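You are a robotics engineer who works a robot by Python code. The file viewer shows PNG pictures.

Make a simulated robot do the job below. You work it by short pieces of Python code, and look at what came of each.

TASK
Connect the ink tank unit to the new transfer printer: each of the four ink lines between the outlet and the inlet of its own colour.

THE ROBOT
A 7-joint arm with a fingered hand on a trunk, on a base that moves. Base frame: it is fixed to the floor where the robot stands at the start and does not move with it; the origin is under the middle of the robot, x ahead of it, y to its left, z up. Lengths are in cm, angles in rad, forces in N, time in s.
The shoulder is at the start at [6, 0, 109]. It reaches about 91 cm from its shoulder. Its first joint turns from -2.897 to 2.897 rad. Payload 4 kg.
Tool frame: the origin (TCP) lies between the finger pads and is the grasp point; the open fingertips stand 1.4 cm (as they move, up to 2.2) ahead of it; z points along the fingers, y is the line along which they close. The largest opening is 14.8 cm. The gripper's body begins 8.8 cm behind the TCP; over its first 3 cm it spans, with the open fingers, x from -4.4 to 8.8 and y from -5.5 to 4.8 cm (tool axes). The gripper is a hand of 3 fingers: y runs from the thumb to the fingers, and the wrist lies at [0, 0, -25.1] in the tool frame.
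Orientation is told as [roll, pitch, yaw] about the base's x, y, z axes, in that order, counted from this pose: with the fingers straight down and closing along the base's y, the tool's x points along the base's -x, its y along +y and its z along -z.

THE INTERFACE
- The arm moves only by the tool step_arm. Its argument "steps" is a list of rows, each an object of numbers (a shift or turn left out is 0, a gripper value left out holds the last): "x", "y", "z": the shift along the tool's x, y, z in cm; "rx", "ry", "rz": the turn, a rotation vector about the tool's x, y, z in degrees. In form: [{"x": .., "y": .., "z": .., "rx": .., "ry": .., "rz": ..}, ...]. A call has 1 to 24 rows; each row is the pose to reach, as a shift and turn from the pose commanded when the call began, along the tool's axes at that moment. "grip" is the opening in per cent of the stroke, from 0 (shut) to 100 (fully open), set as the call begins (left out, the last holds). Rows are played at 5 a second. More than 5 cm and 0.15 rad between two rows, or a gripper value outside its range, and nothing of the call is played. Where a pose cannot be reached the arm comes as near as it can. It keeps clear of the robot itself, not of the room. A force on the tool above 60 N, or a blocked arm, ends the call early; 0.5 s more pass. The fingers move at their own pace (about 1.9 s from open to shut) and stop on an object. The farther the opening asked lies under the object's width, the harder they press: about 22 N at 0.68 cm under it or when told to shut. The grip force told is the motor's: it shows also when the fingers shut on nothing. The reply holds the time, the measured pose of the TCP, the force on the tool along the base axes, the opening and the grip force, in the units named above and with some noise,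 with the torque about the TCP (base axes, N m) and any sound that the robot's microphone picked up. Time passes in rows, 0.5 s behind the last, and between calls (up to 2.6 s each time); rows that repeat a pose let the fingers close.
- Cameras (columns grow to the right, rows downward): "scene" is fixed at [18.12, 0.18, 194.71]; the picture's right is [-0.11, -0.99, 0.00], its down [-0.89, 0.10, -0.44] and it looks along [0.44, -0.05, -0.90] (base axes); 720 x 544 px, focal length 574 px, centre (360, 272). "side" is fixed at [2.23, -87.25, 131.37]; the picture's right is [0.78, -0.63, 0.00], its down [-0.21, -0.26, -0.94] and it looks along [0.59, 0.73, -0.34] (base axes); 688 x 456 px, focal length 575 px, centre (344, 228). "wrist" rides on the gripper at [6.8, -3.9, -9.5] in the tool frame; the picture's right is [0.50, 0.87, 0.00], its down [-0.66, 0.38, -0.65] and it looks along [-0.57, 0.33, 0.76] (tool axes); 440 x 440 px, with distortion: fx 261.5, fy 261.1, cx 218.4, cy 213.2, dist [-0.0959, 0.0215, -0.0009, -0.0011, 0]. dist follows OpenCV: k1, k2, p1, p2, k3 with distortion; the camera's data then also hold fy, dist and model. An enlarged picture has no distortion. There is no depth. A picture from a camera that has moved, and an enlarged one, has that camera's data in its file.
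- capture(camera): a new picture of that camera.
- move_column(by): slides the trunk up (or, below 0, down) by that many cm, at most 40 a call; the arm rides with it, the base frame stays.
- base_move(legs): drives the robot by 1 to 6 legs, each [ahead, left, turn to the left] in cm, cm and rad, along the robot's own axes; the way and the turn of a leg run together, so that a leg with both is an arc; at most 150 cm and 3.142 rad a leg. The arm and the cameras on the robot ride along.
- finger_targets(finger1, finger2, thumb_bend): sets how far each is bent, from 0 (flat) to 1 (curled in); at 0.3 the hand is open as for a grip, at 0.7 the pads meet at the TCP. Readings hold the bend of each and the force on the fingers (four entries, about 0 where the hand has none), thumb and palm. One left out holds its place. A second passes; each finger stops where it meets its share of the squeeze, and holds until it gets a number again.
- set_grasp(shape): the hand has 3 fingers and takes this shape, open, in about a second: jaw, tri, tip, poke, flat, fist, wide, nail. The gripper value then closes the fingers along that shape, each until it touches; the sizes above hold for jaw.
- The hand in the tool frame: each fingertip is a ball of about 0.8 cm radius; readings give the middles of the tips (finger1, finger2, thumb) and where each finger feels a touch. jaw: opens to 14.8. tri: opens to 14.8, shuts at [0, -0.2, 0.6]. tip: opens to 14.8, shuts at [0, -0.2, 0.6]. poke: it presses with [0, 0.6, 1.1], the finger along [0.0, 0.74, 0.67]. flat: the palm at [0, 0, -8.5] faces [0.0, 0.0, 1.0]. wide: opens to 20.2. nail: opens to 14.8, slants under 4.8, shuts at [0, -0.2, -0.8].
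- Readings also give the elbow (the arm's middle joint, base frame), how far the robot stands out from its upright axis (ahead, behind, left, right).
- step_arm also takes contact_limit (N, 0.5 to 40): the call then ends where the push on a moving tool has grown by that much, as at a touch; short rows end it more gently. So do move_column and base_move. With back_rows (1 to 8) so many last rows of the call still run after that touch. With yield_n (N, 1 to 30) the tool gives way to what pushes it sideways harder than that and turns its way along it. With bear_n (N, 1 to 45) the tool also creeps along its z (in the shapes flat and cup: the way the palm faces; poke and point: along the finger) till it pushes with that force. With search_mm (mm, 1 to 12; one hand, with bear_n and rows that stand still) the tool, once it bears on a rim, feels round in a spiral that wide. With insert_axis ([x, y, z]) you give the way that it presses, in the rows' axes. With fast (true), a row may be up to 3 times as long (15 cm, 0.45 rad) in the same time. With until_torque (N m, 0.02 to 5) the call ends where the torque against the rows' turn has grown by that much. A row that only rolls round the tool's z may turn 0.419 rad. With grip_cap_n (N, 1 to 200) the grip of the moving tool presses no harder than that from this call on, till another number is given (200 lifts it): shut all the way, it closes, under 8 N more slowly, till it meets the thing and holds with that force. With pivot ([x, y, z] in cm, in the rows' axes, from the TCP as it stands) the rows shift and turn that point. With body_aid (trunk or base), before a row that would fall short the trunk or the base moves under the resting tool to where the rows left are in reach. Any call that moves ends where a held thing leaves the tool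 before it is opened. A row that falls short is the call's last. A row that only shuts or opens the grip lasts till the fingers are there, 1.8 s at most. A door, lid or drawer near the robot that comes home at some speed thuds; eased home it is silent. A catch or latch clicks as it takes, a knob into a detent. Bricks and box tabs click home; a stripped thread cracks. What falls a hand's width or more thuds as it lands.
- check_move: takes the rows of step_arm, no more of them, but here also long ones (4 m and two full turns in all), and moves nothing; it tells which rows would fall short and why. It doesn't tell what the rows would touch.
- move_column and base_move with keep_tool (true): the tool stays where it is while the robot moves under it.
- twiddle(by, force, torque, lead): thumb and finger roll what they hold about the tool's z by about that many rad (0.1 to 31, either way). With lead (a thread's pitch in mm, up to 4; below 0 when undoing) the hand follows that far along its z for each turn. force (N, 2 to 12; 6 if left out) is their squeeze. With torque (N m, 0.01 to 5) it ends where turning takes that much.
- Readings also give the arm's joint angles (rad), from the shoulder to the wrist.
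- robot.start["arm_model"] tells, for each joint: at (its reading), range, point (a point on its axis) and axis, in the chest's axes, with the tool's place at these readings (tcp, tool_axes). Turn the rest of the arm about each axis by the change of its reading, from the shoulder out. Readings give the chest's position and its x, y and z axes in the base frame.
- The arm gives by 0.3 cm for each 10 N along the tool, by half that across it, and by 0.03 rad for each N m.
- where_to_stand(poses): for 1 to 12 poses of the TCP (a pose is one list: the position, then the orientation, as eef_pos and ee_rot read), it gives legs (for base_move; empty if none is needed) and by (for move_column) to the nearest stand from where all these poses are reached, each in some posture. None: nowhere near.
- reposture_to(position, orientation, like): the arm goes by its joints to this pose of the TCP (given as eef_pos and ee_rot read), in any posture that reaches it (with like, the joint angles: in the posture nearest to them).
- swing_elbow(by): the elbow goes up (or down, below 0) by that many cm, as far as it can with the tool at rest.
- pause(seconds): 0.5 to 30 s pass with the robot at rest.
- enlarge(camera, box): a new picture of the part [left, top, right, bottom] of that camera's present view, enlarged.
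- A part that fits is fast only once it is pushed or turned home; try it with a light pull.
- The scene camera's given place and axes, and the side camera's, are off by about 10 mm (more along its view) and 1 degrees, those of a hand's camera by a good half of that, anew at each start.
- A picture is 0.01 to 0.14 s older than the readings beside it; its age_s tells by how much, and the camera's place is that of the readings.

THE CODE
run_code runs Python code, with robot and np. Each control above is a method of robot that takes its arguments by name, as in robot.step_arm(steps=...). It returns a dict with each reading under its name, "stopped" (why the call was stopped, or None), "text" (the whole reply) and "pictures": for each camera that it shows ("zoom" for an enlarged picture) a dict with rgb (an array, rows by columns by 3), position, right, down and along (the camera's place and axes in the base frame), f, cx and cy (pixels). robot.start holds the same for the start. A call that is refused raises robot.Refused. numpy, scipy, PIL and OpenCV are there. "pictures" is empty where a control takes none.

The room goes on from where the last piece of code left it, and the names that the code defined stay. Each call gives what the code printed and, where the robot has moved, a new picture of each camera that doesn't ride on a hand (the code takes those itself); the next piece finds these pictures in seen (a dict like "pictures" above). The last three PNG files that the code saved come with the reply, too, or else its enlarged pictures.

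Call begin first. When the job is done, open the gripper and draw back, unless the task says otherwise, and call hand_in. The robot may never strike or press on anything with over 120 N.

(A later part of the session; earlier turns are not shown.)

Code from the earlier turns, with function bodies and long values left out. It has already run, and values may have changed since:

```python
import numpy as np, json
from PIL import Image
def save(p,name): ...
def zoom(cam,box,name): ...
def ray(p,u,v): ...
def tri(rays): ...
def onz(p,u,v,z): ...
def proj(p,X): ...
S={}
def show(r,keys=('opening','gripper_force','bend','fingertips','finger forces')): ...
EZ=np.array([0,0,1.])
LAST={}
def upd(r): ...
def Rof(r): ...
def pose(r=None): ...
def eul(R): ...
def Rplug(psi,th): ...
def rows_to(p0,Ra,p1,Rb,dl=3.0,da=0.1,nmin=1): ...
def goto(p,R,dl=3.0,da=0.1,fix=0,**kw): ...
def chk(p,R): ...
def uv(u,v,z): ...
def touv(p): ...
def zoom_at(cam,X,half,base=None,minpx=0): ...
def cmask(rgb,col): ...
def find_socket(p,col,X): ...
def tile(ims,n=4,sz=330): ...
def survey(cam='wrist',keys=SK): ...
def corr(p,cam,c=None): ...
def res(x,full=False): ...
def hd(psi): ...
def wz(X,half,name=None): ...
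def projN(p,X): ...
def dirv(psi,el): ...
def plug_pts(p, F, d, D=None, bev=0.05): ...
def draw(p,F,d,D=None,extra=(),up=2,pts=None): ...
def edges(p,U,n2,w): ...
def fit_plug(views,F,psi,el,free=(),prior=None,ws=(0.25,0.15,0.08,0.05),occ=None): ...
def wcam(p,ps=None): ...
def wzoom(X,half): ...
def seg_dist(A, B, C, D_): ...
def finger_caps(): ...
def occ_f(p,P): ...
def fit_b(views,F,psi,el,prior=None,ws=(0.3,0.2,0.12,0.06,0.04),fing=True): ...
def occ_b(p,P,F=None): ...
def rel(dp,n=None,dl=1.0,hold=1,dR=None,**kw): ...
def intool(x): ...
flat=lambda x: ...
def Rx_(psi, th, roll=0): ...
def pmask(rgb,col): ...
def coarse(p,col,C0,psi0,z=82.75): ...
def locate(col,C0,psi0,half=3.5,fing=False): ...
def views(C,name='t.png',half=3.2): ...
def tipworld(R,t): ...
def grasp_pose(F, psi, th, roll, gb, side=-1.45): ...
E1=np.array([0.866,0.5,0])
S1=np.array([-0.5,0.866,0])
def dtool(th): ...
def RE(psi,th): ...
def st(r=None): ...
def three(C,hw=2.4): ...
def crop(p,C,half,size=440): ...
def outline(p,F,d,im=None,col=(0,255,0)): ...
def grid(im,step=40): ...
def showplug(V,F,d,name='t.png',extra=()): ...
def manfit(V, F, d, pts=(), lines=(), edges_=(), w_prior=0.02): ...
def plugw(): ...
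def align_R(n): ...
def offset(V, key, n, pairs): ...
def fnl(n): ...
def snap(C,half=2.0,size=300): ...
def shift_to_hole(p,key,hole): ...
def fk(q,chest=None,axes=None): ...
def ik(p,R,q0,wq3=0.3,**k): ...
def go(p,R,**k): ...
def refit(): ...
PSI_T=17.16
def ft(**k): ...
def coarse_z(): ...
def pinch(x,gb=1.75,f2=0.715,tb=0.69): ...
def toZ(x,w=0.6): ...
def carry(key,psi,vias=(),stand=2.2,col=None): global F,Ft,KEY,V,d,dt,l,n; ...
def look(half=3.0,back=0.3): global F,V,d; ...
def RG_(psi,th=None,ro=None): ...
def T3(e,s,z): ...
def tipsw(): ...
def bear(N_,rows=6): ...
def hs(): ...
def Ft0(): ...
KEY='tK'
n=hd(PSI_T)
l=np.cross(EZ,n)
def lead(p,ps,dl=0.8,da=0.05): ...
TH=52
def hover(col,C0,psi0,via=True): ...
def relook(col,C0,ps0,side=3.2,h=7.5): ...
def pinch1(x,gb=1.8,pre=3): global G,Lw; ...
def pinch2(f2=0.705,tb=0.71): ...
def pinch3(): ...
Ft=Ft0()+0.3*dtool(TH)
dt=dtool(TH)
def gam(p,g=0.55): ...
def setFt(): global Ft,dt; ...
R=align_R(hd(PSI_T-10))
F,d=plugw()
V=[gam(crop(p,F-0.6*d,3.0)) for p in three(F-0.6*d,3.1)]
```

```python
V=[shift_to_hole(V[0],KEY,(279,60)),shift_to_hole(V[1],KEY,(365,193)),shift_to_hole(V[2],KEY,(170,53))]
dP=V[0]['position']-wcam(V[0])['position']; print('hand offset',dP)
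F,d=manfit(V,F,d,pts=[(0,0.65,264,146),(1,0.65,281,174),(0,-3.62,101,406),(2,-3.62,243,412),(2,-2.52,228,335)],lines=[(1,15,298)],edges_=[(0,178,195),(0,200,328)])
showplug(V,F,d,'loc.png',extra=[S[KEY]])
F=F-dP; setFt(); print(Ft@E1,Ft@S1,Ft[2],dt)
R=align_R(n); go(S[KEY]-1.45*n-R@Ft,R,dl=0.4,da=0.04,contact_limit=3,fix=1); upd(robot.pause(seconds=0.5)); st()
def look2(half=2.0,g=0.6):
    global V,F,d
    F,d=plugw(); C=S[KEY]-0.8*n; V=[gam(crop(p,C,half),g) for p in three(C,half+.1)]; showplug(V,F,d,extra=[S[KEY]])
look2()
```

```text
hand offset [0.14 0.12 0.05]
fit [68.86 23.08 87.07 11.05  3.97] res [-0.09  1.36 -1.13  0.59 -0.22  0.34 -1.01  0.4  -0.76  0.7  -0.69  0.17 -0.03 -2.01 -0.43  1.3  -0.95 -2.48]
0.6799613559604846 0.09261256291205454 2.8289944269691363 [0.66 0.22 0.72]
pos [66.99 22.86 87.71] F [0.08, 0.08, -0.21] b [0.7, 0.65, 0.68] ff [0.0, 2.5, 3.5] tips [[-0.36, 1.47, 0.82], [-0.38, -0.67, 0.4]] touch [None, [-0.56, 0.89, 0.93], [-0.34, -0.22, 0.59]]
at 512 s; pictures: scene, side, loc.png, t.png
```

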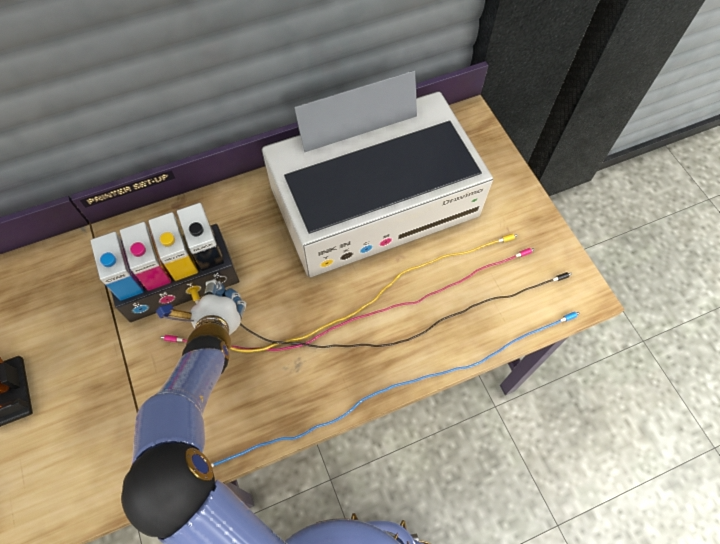

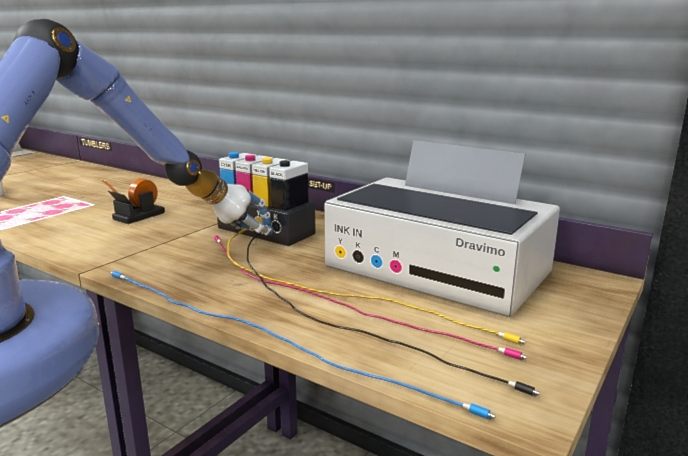

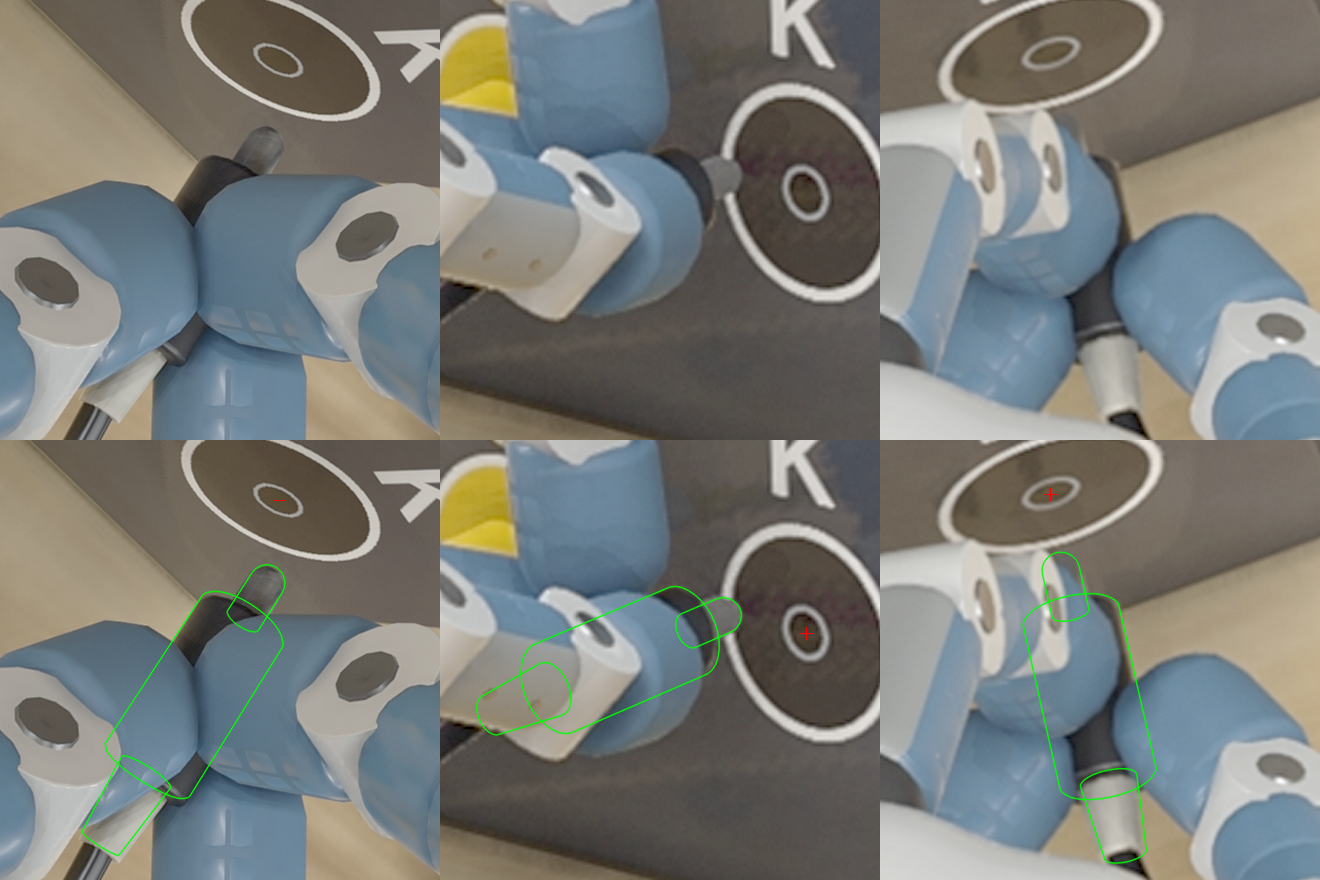

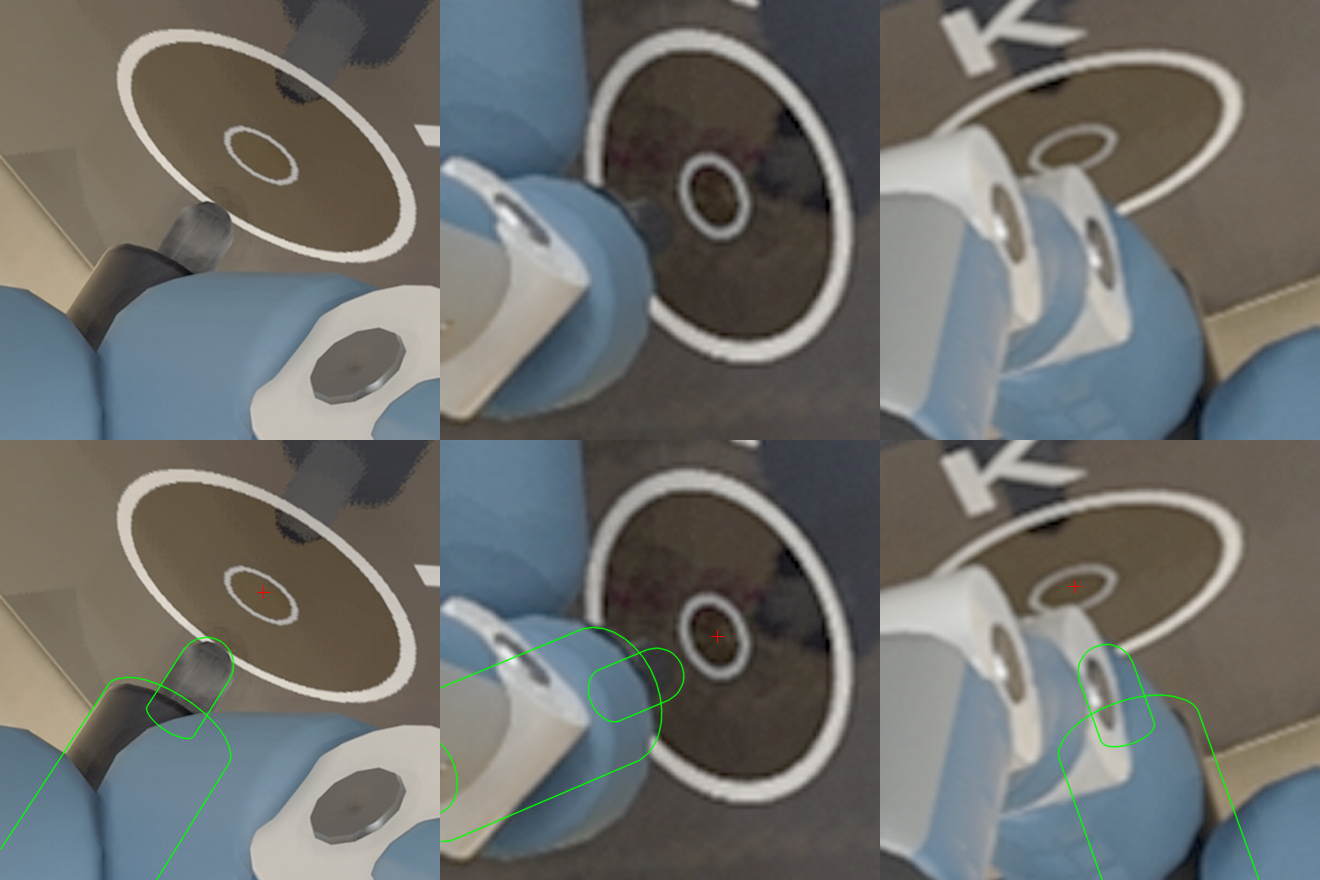

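```python
o=offset(V,KEY,n,[(0,(205,229),(261,155)),(1,(206,226),(275,196))])
def push1(o,steps=8,lim=5.0,dx=0.15):
    rel(-o[1]*l-o[2]*EZ+max(0,-o[0]-0.4)*n,n=4,hold=3,contact_limit=3); st(); C=S[KEY]-0.8*n
    g=lambda a:(255*(a/255.)**0.6).astype(np.uint8)
    ims=[g(snap(C))]
    for i in range(steps):
        rel(dx*n,n=2,hold=3,contact_limit=6); print(i,fnl(n),end=' '); st(); ims.append(g(snap(C)))
        if LAST['stopped'] or fnl(n)[0]<-lim: break
    Image.fromarray(tile(ims,min(5,len(ims)),300)).save('t.png')
push1(o,steps=4,lim=3)
```

```text
pin ball vs hole (ahead,left,up) [-0.92  0.05 -0.04] [0.01, 0.01]
pos [67.43 22.91 87.91] F [0.22, 0.15, -0.11] b [0.7, 0.65, 0.68] ff [0.0, 2.5, 3.5] tips [[-0.36, 1.47, 0.82], [-0.38, -0.67, 0.4]] touch [None, [-0.56, 0.84, 0.93], [-0.38, -0.15, 0.61]]  
0 [-0.23 -0.5  -0.2 ] pos [67.55 23.03 87.77] F [-0.07, -0.54, -0.2] b [0.7, 0.65, 0.68] ff [0.0, 2.4, 3.5] tips [[-0.36, 1.47, 0.82], [-0.38, -0.67, 0.4]] touch [None, [-0.56, 0.93, 0.88], [-0.31, -0.19, 0.54]]  
1 [-0.38 -0.31 -0.55] pos [67.64 22.91 87.83] F [-0.27, -0.41, -0.55] b [0.7, 0.66, 0.68] ff [0.0, 2.3, 3.0] tips [[-0.35, 1.4, 0.8], [-0.38, -0.67, 0.4]] touch [None, [-0.52, 0.81, 0.89], [-0.29, -0.19, 0.62]]  
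2 [-1.74 -0.24  0.47] pos [67.63 23.12 87.88] F [-1.59, -0.74, 0.47] b [0.7, 0.66, 0.68] ff [0.0, 2.5, 3.2] tips [[-0.4, 1.43, 0.82], [-0.38, -0.67, 0.4]] touch [None, [-0.6, 0.69, 0.88], [-0.36, -0.16, 0.57]]  
3 [0.22 0.17 0.11] pos [67.95 23.07 87.74] F [0.16, 0.23, 0.11] b [0.7, 0.68, 0.69] ff [0.0, 0.0, 0.1] tips [[-0.37, 0.99, 0.72], [-0.36, -0.61, 0.33]] touch [None, None, None] STOP stopped in row 5: the held thing left the tool; the commanded pose is
at 519 s; pictures: scene, side, t.png
```

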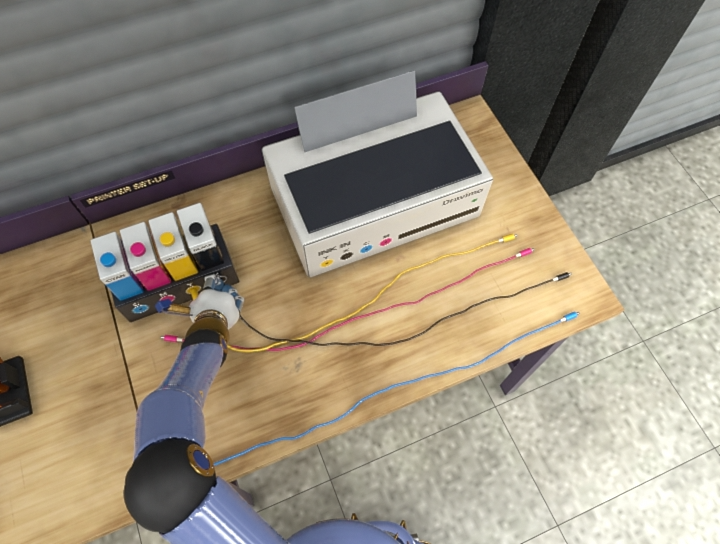

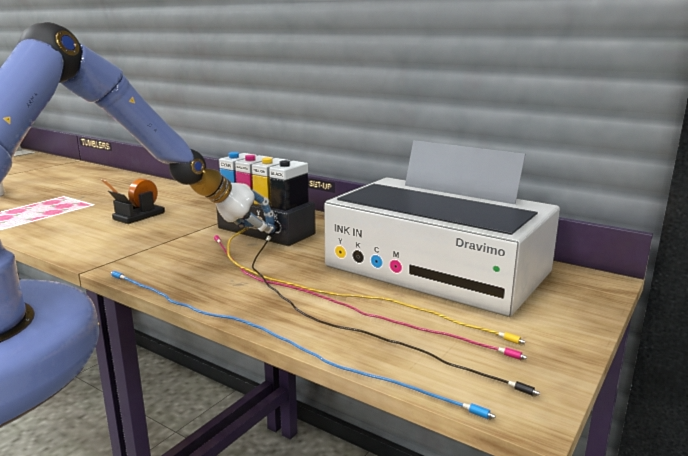

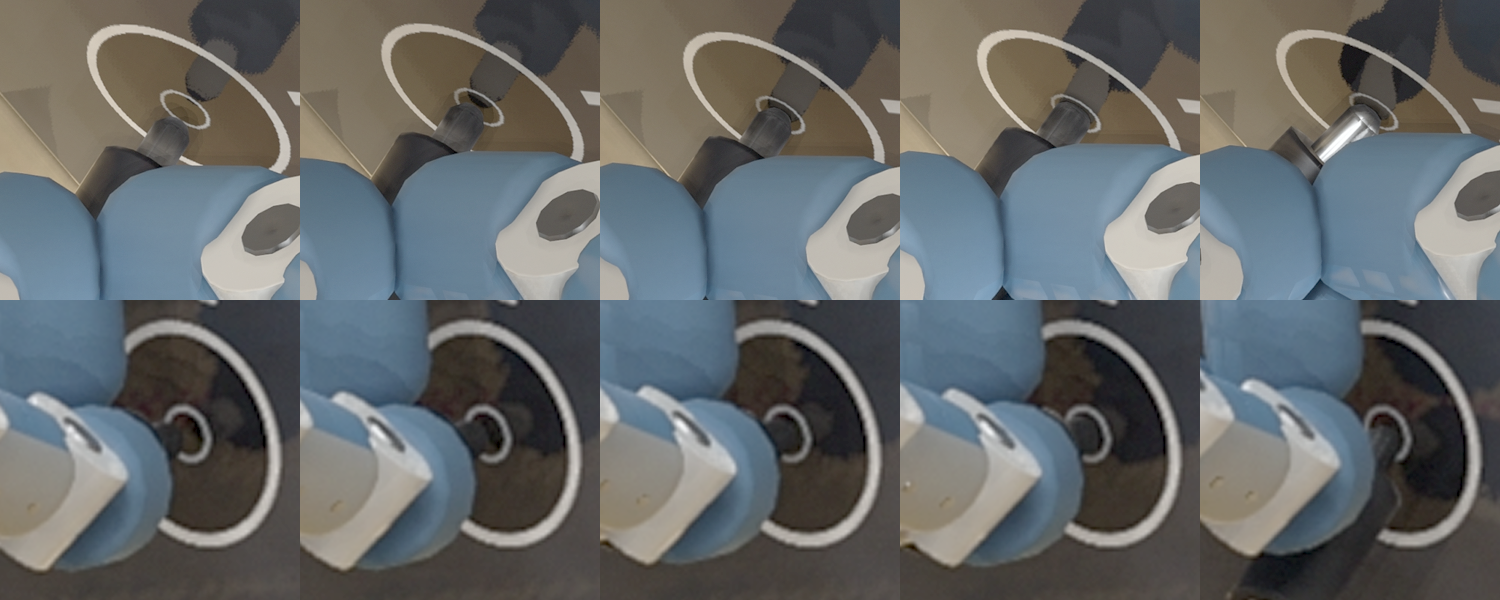

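```python
rel(-0.8*n+1.2*EZ,dl=0.4); ft(finger1=0.6,finger2=0.58,thumb_bend=0.58); upd(robot.pause(seconds=0.5))
d=dirv(PSI_T,35); F=S[KEY]-0.7*d; C=F-1.5*d
V=[gam(crop(p,C,3.5),0.65) for p in three(C,3.6)]; showplug(V,F,d,extra=[S[KEY]])
```

```text
at 522 s; pictures: scene, side, t.png
```

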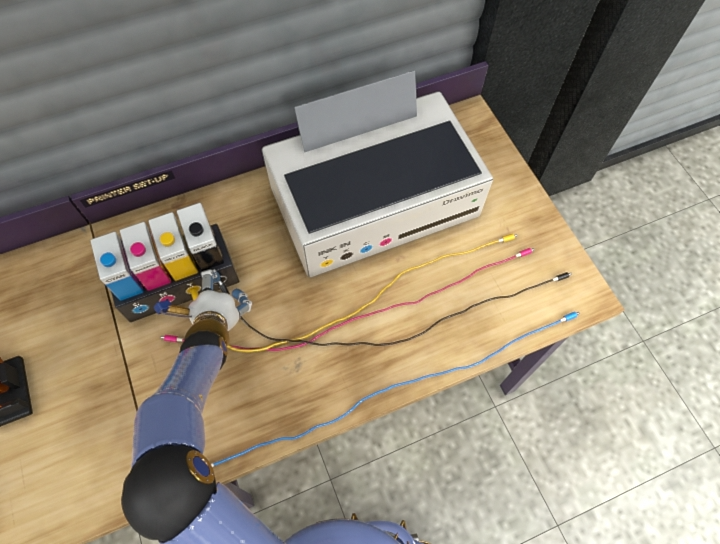

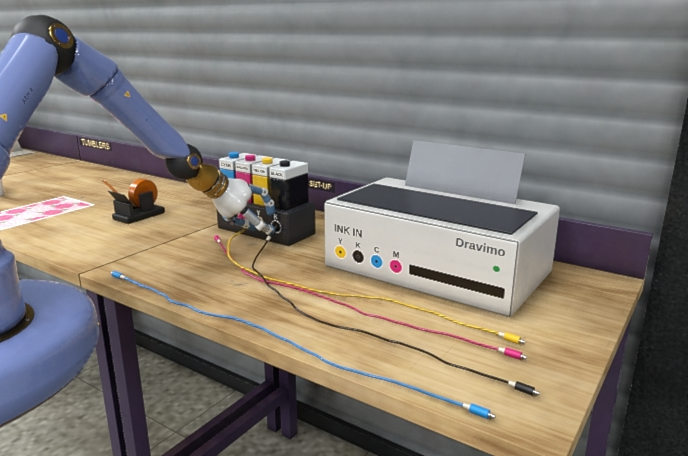

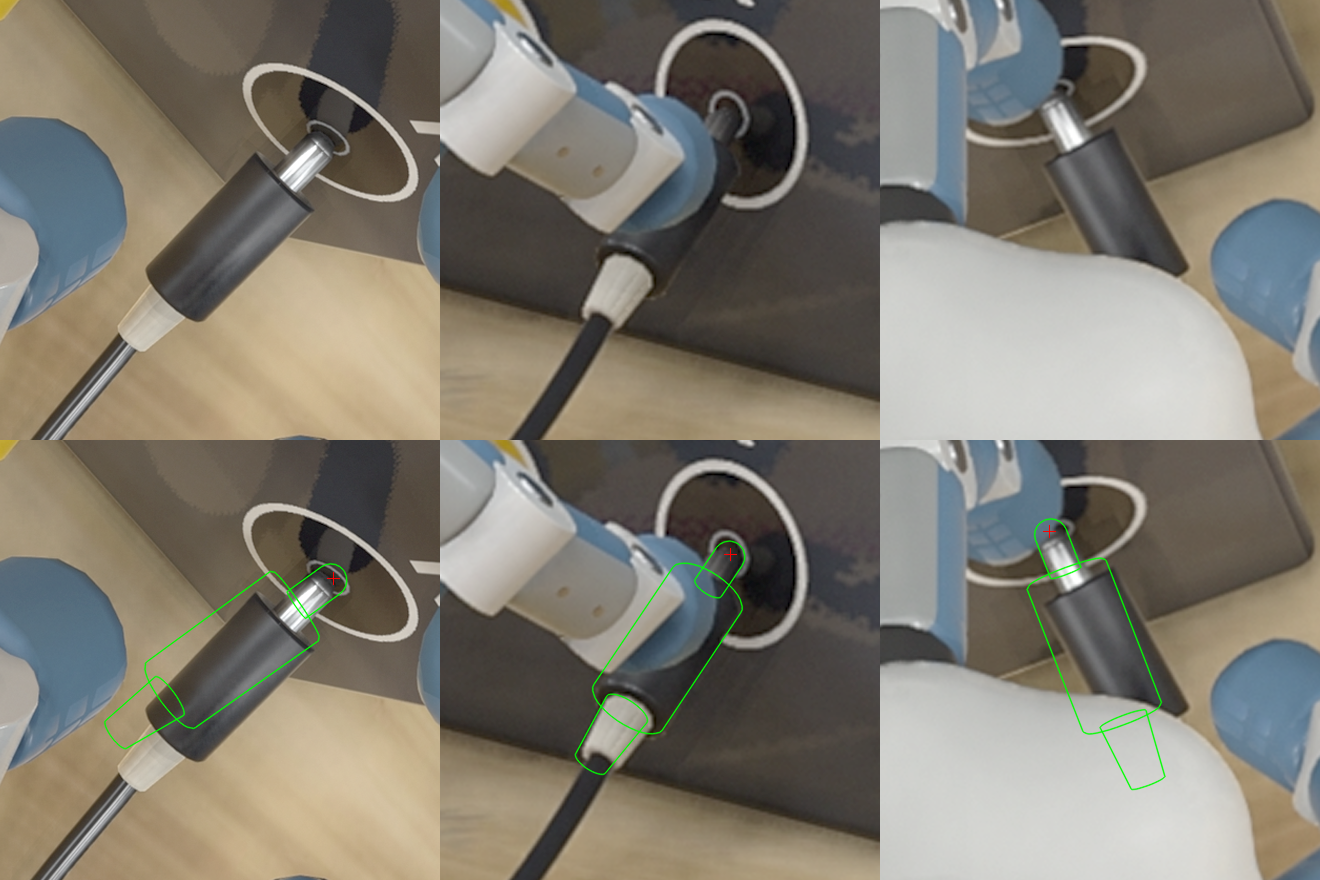

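```python
V=[shift_to_hole(V[0],KEY,(328,138)),shift_to_hole(V[1],KEY,(289,113)),V[2]]
F,d=manfit(V,F,d,pts=[(0,0.65,318,150),(1,0.65,284,122),(0,-3.62,131,339),(1,-3.62,161,316),(2,0.65,178,108),(0,0,284,181)])
showplug(V,F,d,'loc.png',extra=[S[KEY]]); print((F+0.65*d-S[KEY])@n)
ps=np.degrees(np.arctan2(d[1],d[0])); R=RE(ps,78); Q=F-1.6*d
ft(finger1=0.6,finger2=0.6,thumb_bend=0.61)
Pt=Q-R@np.array([0,0,0.6])+0.15*EZ
go(Pt+3.2*EZ-0.6*n,R,dl=0.5,da=0.05,contact_limit=3); print(LAST['joint angles'],LAST['elbow'])
go(Pt+1.5*EZ-0.3*n,R,dl=0.3,contact_limit=3,fix=1); go(Pt,R,dl=0.3,contact_limit=3); upd(robot.pause(seconds=0.5)); st()
C=F-1.5*d; P,R=pose()
V=[gam(crop(p,C,3.5),0.65) for p in three(C,3.6)]; showplug(V,F,d,extra=[S[KEY],P+R@np.array([0,0,.6])])
```

```text
fit [70.26 23.12 86.03 25.76 28.39] res [-0.1  -0.87  0.43  0.69 -0.95 -1.29  0.25  0.6  -0.27  0.28 -0.46 -0.69 -0.27  1.33  0.15  0.85  1.33 -0.17]
-0.2383850059716521
[-0.476, 1.007, -0.23, 1.913, -0.147, -1.154, 1.279] [33.46, 13.14, 123.97]
pose error 0.41 0.13
pos [68.71 21.94 85.53] F [0.12, 0.05, 0.06] b [0.6, 0.6, 0.61] ff [0.1, 0.1, 0.0] tips [[-1.33, 2.25, 0.59], [-1.27, -2.21, 0.51]] touch [None, None, None]
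at 530 s; pictures: scene, side, loc.png, t.png
```

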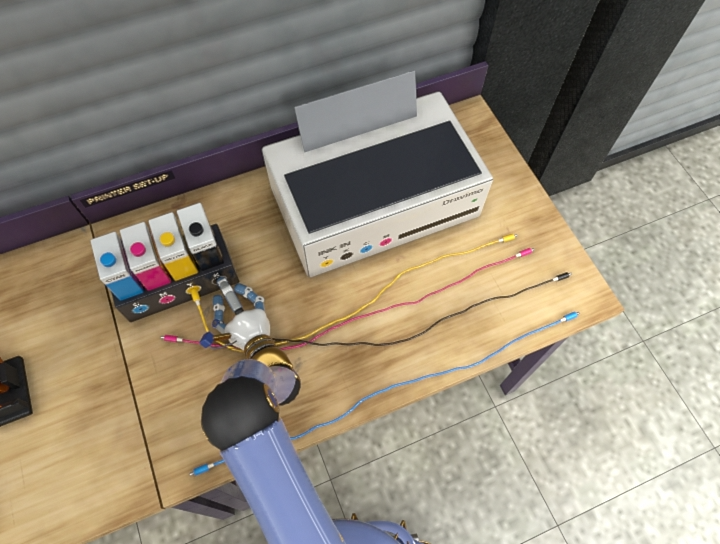

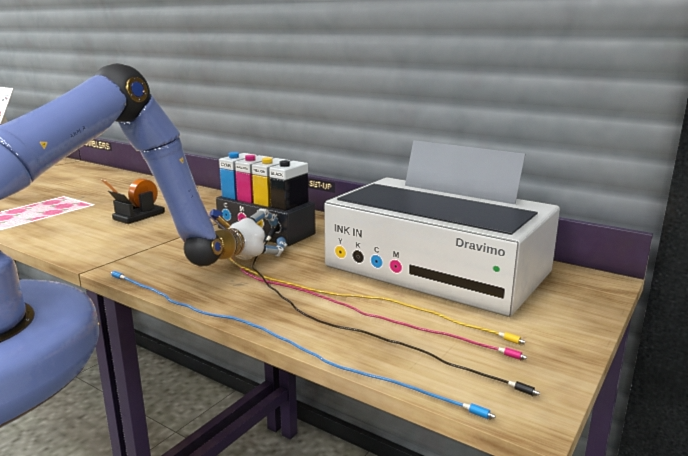

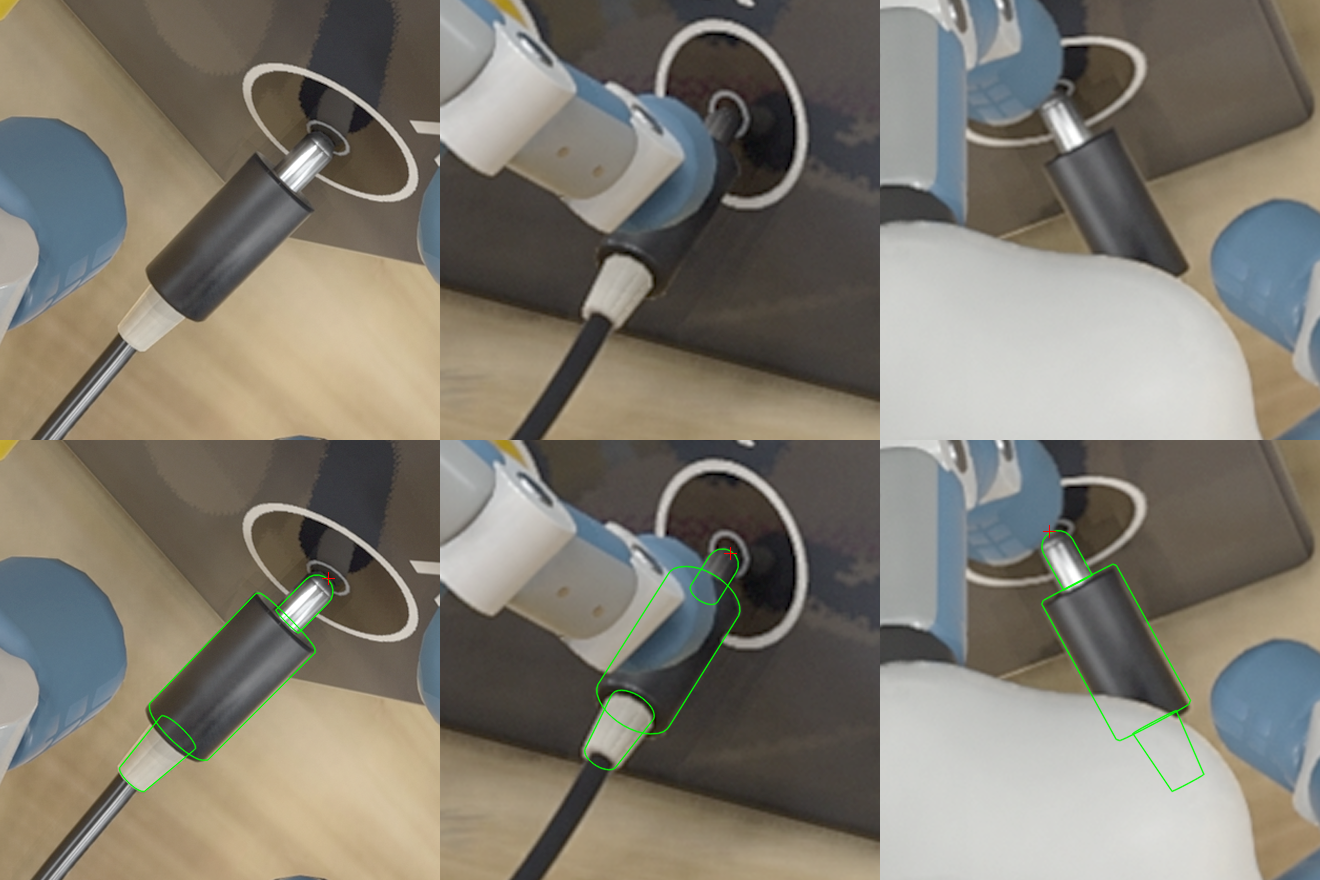

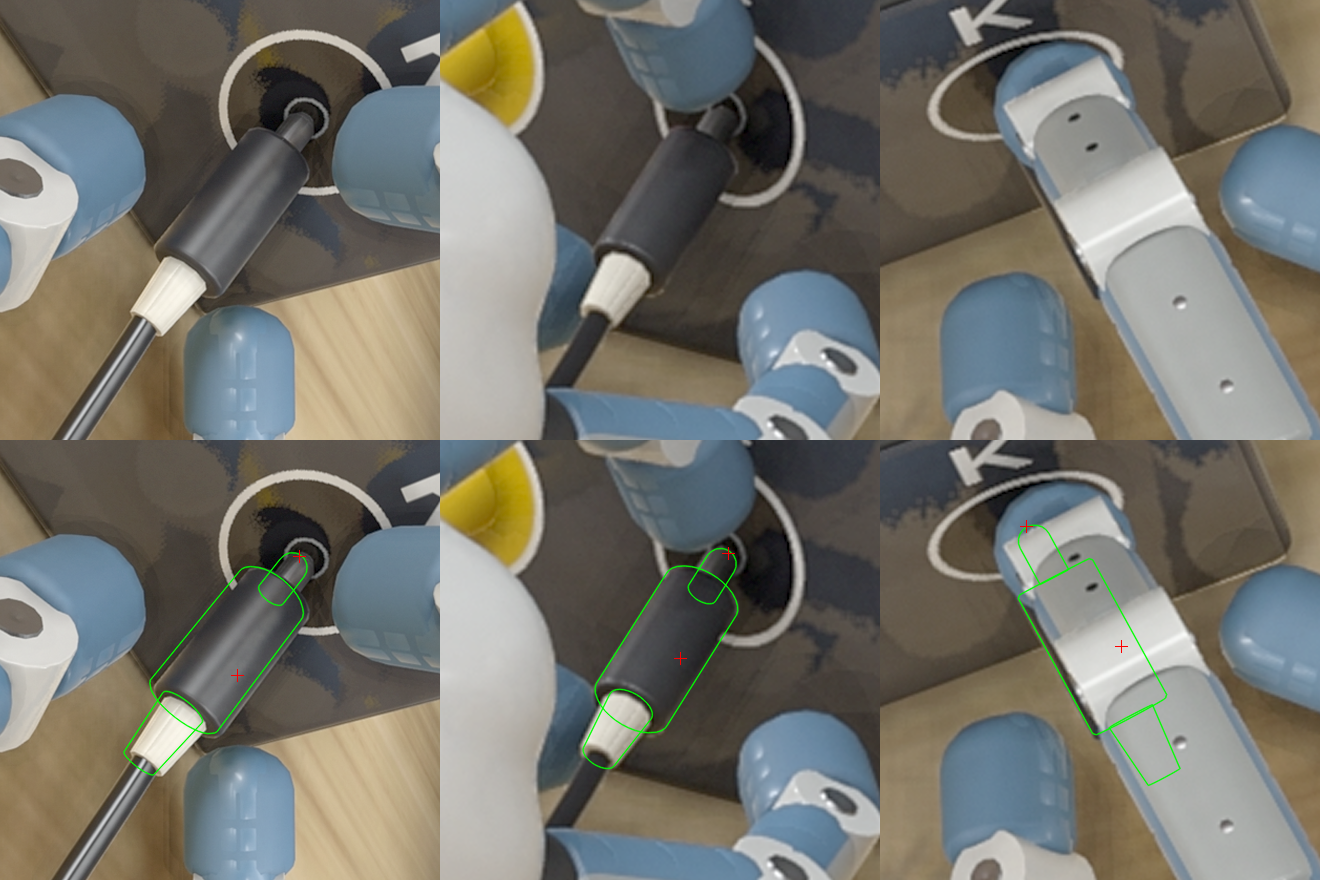

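```python
rel(Pt-pose()[0]-0.1*EZ-0.1*n,n=3,hold=2); st()
g=lambda a:(255*(a/255.)**0.65).astype(np.uint8)
ims=[]
ft(finger1=0.63,finger2=0.66,thumb_bend=0.66); st(); ims.append(g(snap(C,3.3,400)))
upd(robot.step_arm(steps=[{}]*7,grip=0)); print(fnl(n)); st(); ims.append(g(snap(C,3.3,400)))
rel(-0.6*n+0.3*EZ,n=3,hold=2); print(fnl(n)); st(); ims.append(g(snap(C,3.3,400)))
Image.fromarray(np.hstack(ims)).save('t.png')
```

```text
pos [68.3  22.3  85.39] F [0.0, 0.31, -0.01] b [0.6, 0.6, 0.61] ff [0.0, 0.0, 0.1] tips [[-1.33, 2.25, 0.59], [-1.27, -2.21, 0.51]] touch [None, None, None]  
pos [68.31 22.3  85.4 ] F [-0.16, 0.15, -0.07] b [0.63, 0.66, 0.66] ff [0.0, 0.0, 0.1] tips [[-0.77, 1.25, 0.56], [-0.77, -1.36, 0.67]] touch [None, None, None]  
[-0.2  -0.07  0.08]
pos [68.31 22.3  85.39] F [-0.17, -0.13, 0.08] b [0.67, 0.7, 0.68] ff [15.9, 16.2, 16.2] tips [[-0.46, 0.86, 0.44], [-0.42, -0.71, 0.37]] touch [[1.07, -0.02, 0.6], [-0.08, 0.5, 0.29], [-0.2, -0.4, 0.35]]  
[-0.37  0.17 -0.07]
pos [67.88 22.15 85.73] F [-0.4, 0.05, -0.07] b [0.67, 0.7, 0.68] ff [16.9, 16.6, 17.1] tips [[-0.46, 0.86, 0.44], [-0.42, -0.71, 0.37]] touch [[1.03, -0.04, 0.62], [-0.17, 0.42, 0.34], [-0.11, -0.4, 0.28]]
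at 536 s; pictures: scene, side, t.png
```

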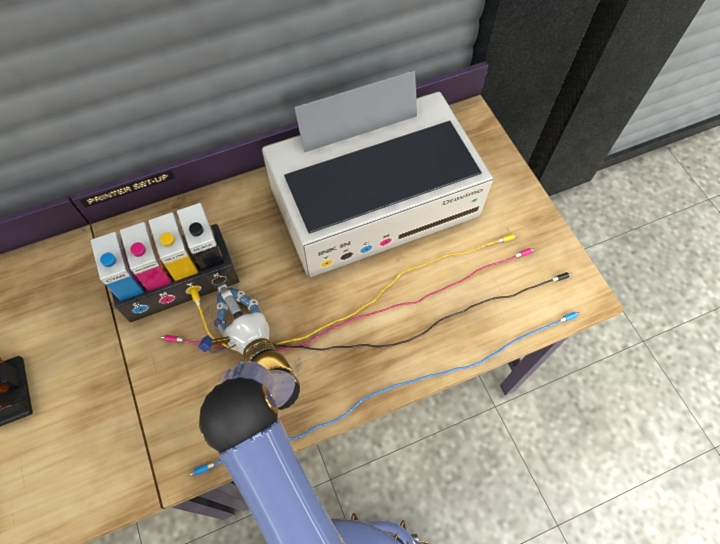

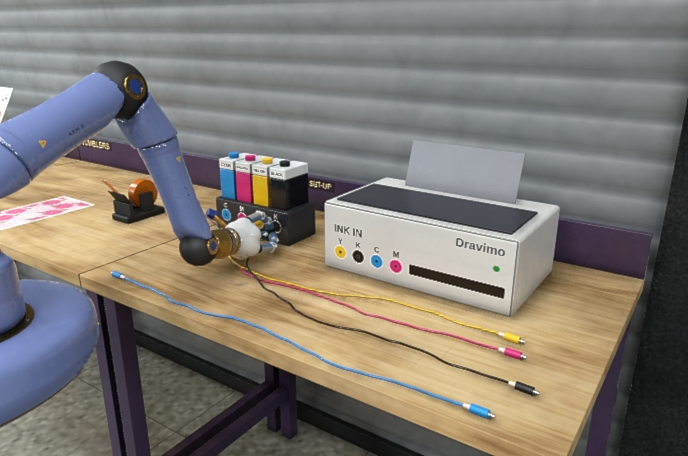

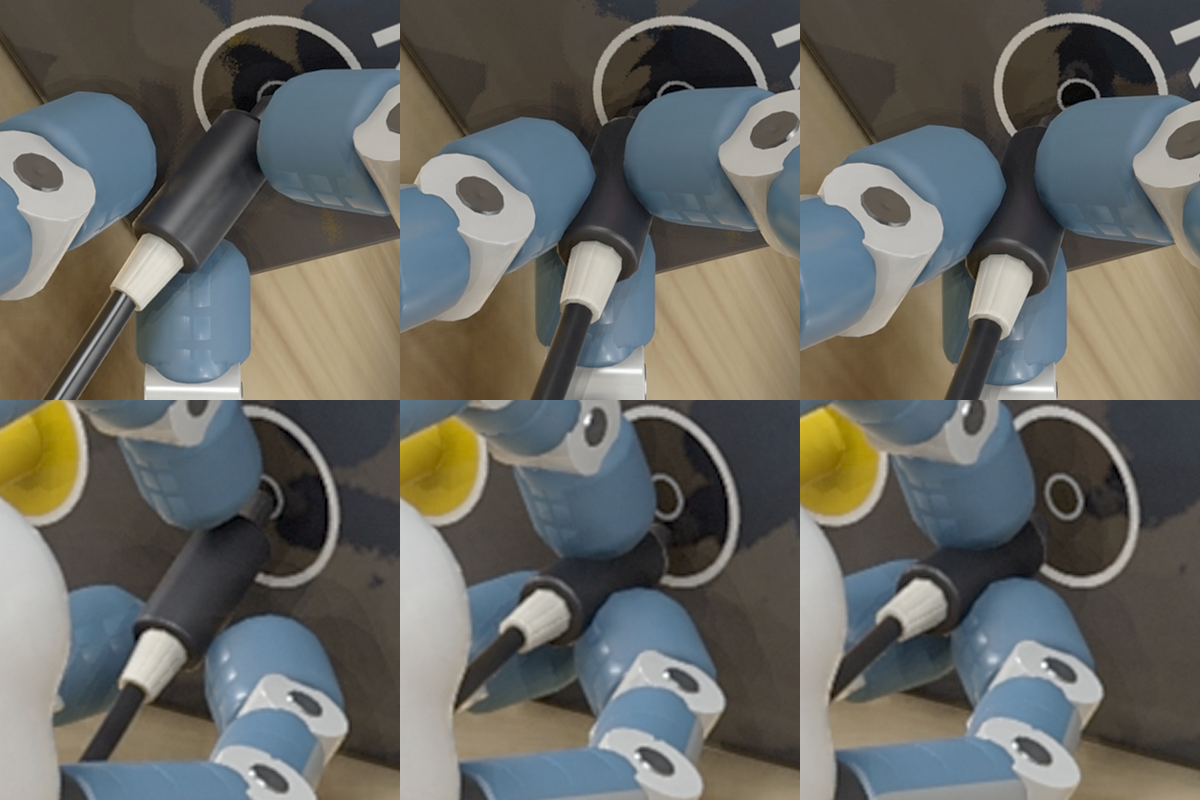

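```python
Ft=T3(0.6,0,0.5)+1.5*dtool(76); dt=dtool(76)
R=RE(PSI_T,76); go(S[KEY]-2.0*n-R@Ft,R,dl=0.4,da=0.04,contact_limit=3); upd(robot.pause(seconds=0.5)); st()
F,d=plugw(); V=[gam(crop(p,F-0.8*d,3.0),0.6) for p in three(F-0.8*d,3.1)]; showplug(V,F,d,extra=[S[KEY]])
```

```text
pose error 0.31 0.29
pos [66.77 22.24 85.9 ] F [-0.1, -0.09, 0.15] b [0.67, 0.7, 0.68] ff [17.3, 16.3, 17.0] tips [[-0.46, 0.86, 0.44], [-0.42, -0.71, 0.37]] touch [[1.16, 0.03, 0.64], [-0.14, 0.42, 0.27], [-0.08, -0.37, 0.29]]
at 538 s; pictures: scene, side, t.png
```

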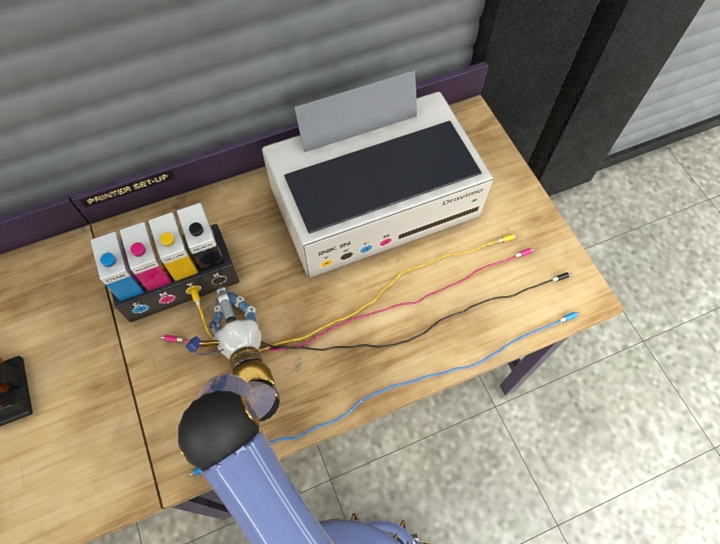

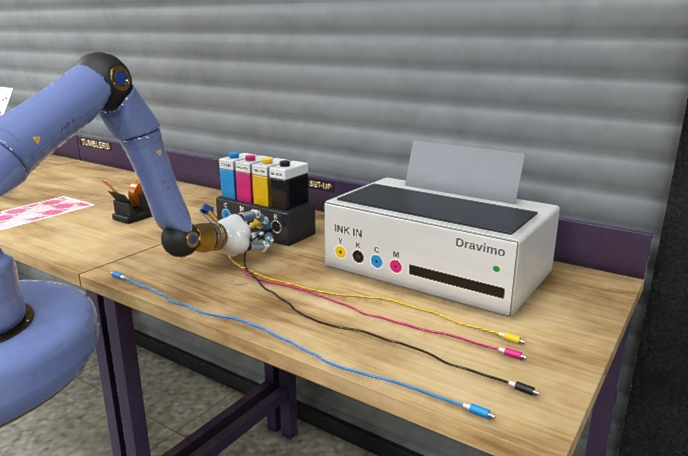

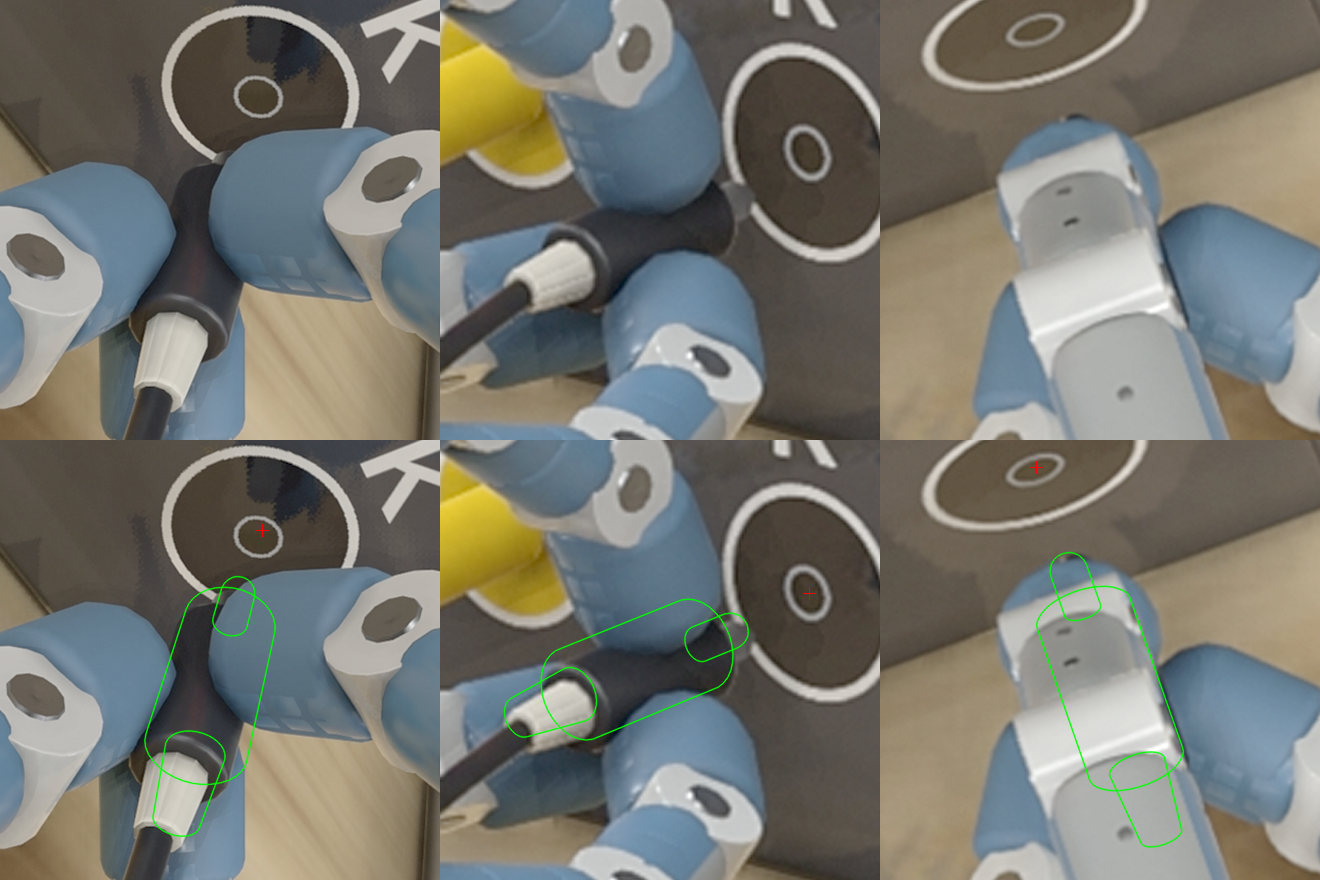

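```python
def refine(holes,pts,lines=(),edges_=()):
    global V,F,d
    w0=V[0]['position'].copy()
    V=[shift_to_hole(p,KEY,h) if h else p for p,h in zip(V,holes)]; dP=V[0]['position']-w0
    F,d=manfit(V,F,d,pts=pts,lines=lines,edges_=edges_); showplug(V,F,d,'loc.png',extra=[S[KEY]])
    q=F+0.65*d-S[KEY]; print('pin ball (ahead,left,up)',np.array([q@n,q@l,q[2]]),'hand offset',dP)
    F=F-dP; setFt(); return dP
dP=refine([(258,96),(367,153),(156,30)],[(0,-3.62,159,392),(1,-3.62,81,293),(1,0.65,294,201),(2,0.65,198,134),(0,0.65,230,170)],edges_=[(0,178,185),(0,133,310),(0,236,310),(1,125,227)])
R=align_R(n); go(S[KEY]-dP-1.3*n-R@Ft,R,dl=0.3,da=0.04,contact_limit=3); upd(robot.pause(seconds=0.5)); st(); look2()
```

```text
fit [68.85 22.75 86.22 16.22  1.14] res [ 0.13 -0.85  0.83  0.4  -0.    0.55  0.3   0.01  0.46  0.58  0.13  0.3  -0.24  0.21 -0.61 -0.47 -0.92 -0.59 -1.77]
pin ball (ahead,left,up) [-1.62 -0.07 -0.23] hand offset [0.05 0.06 0.09]
pos [67.7  22.58 86.4 ] F [0.13, -0.02, 0.16] b [0.67, 0.7, 0.68] ff [18.1, 16.6, 16.7] tips [[-0.46, 0.86, 0.44], [-0.42, -0.71, 0.37]] touch [[1.0, -0.05, 0.6], [-0.09, 0.38, 0.27], [-0.09, -0.4, 0.3]]
at 539 s; pictures: scene, side, loc.png, t.png
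```

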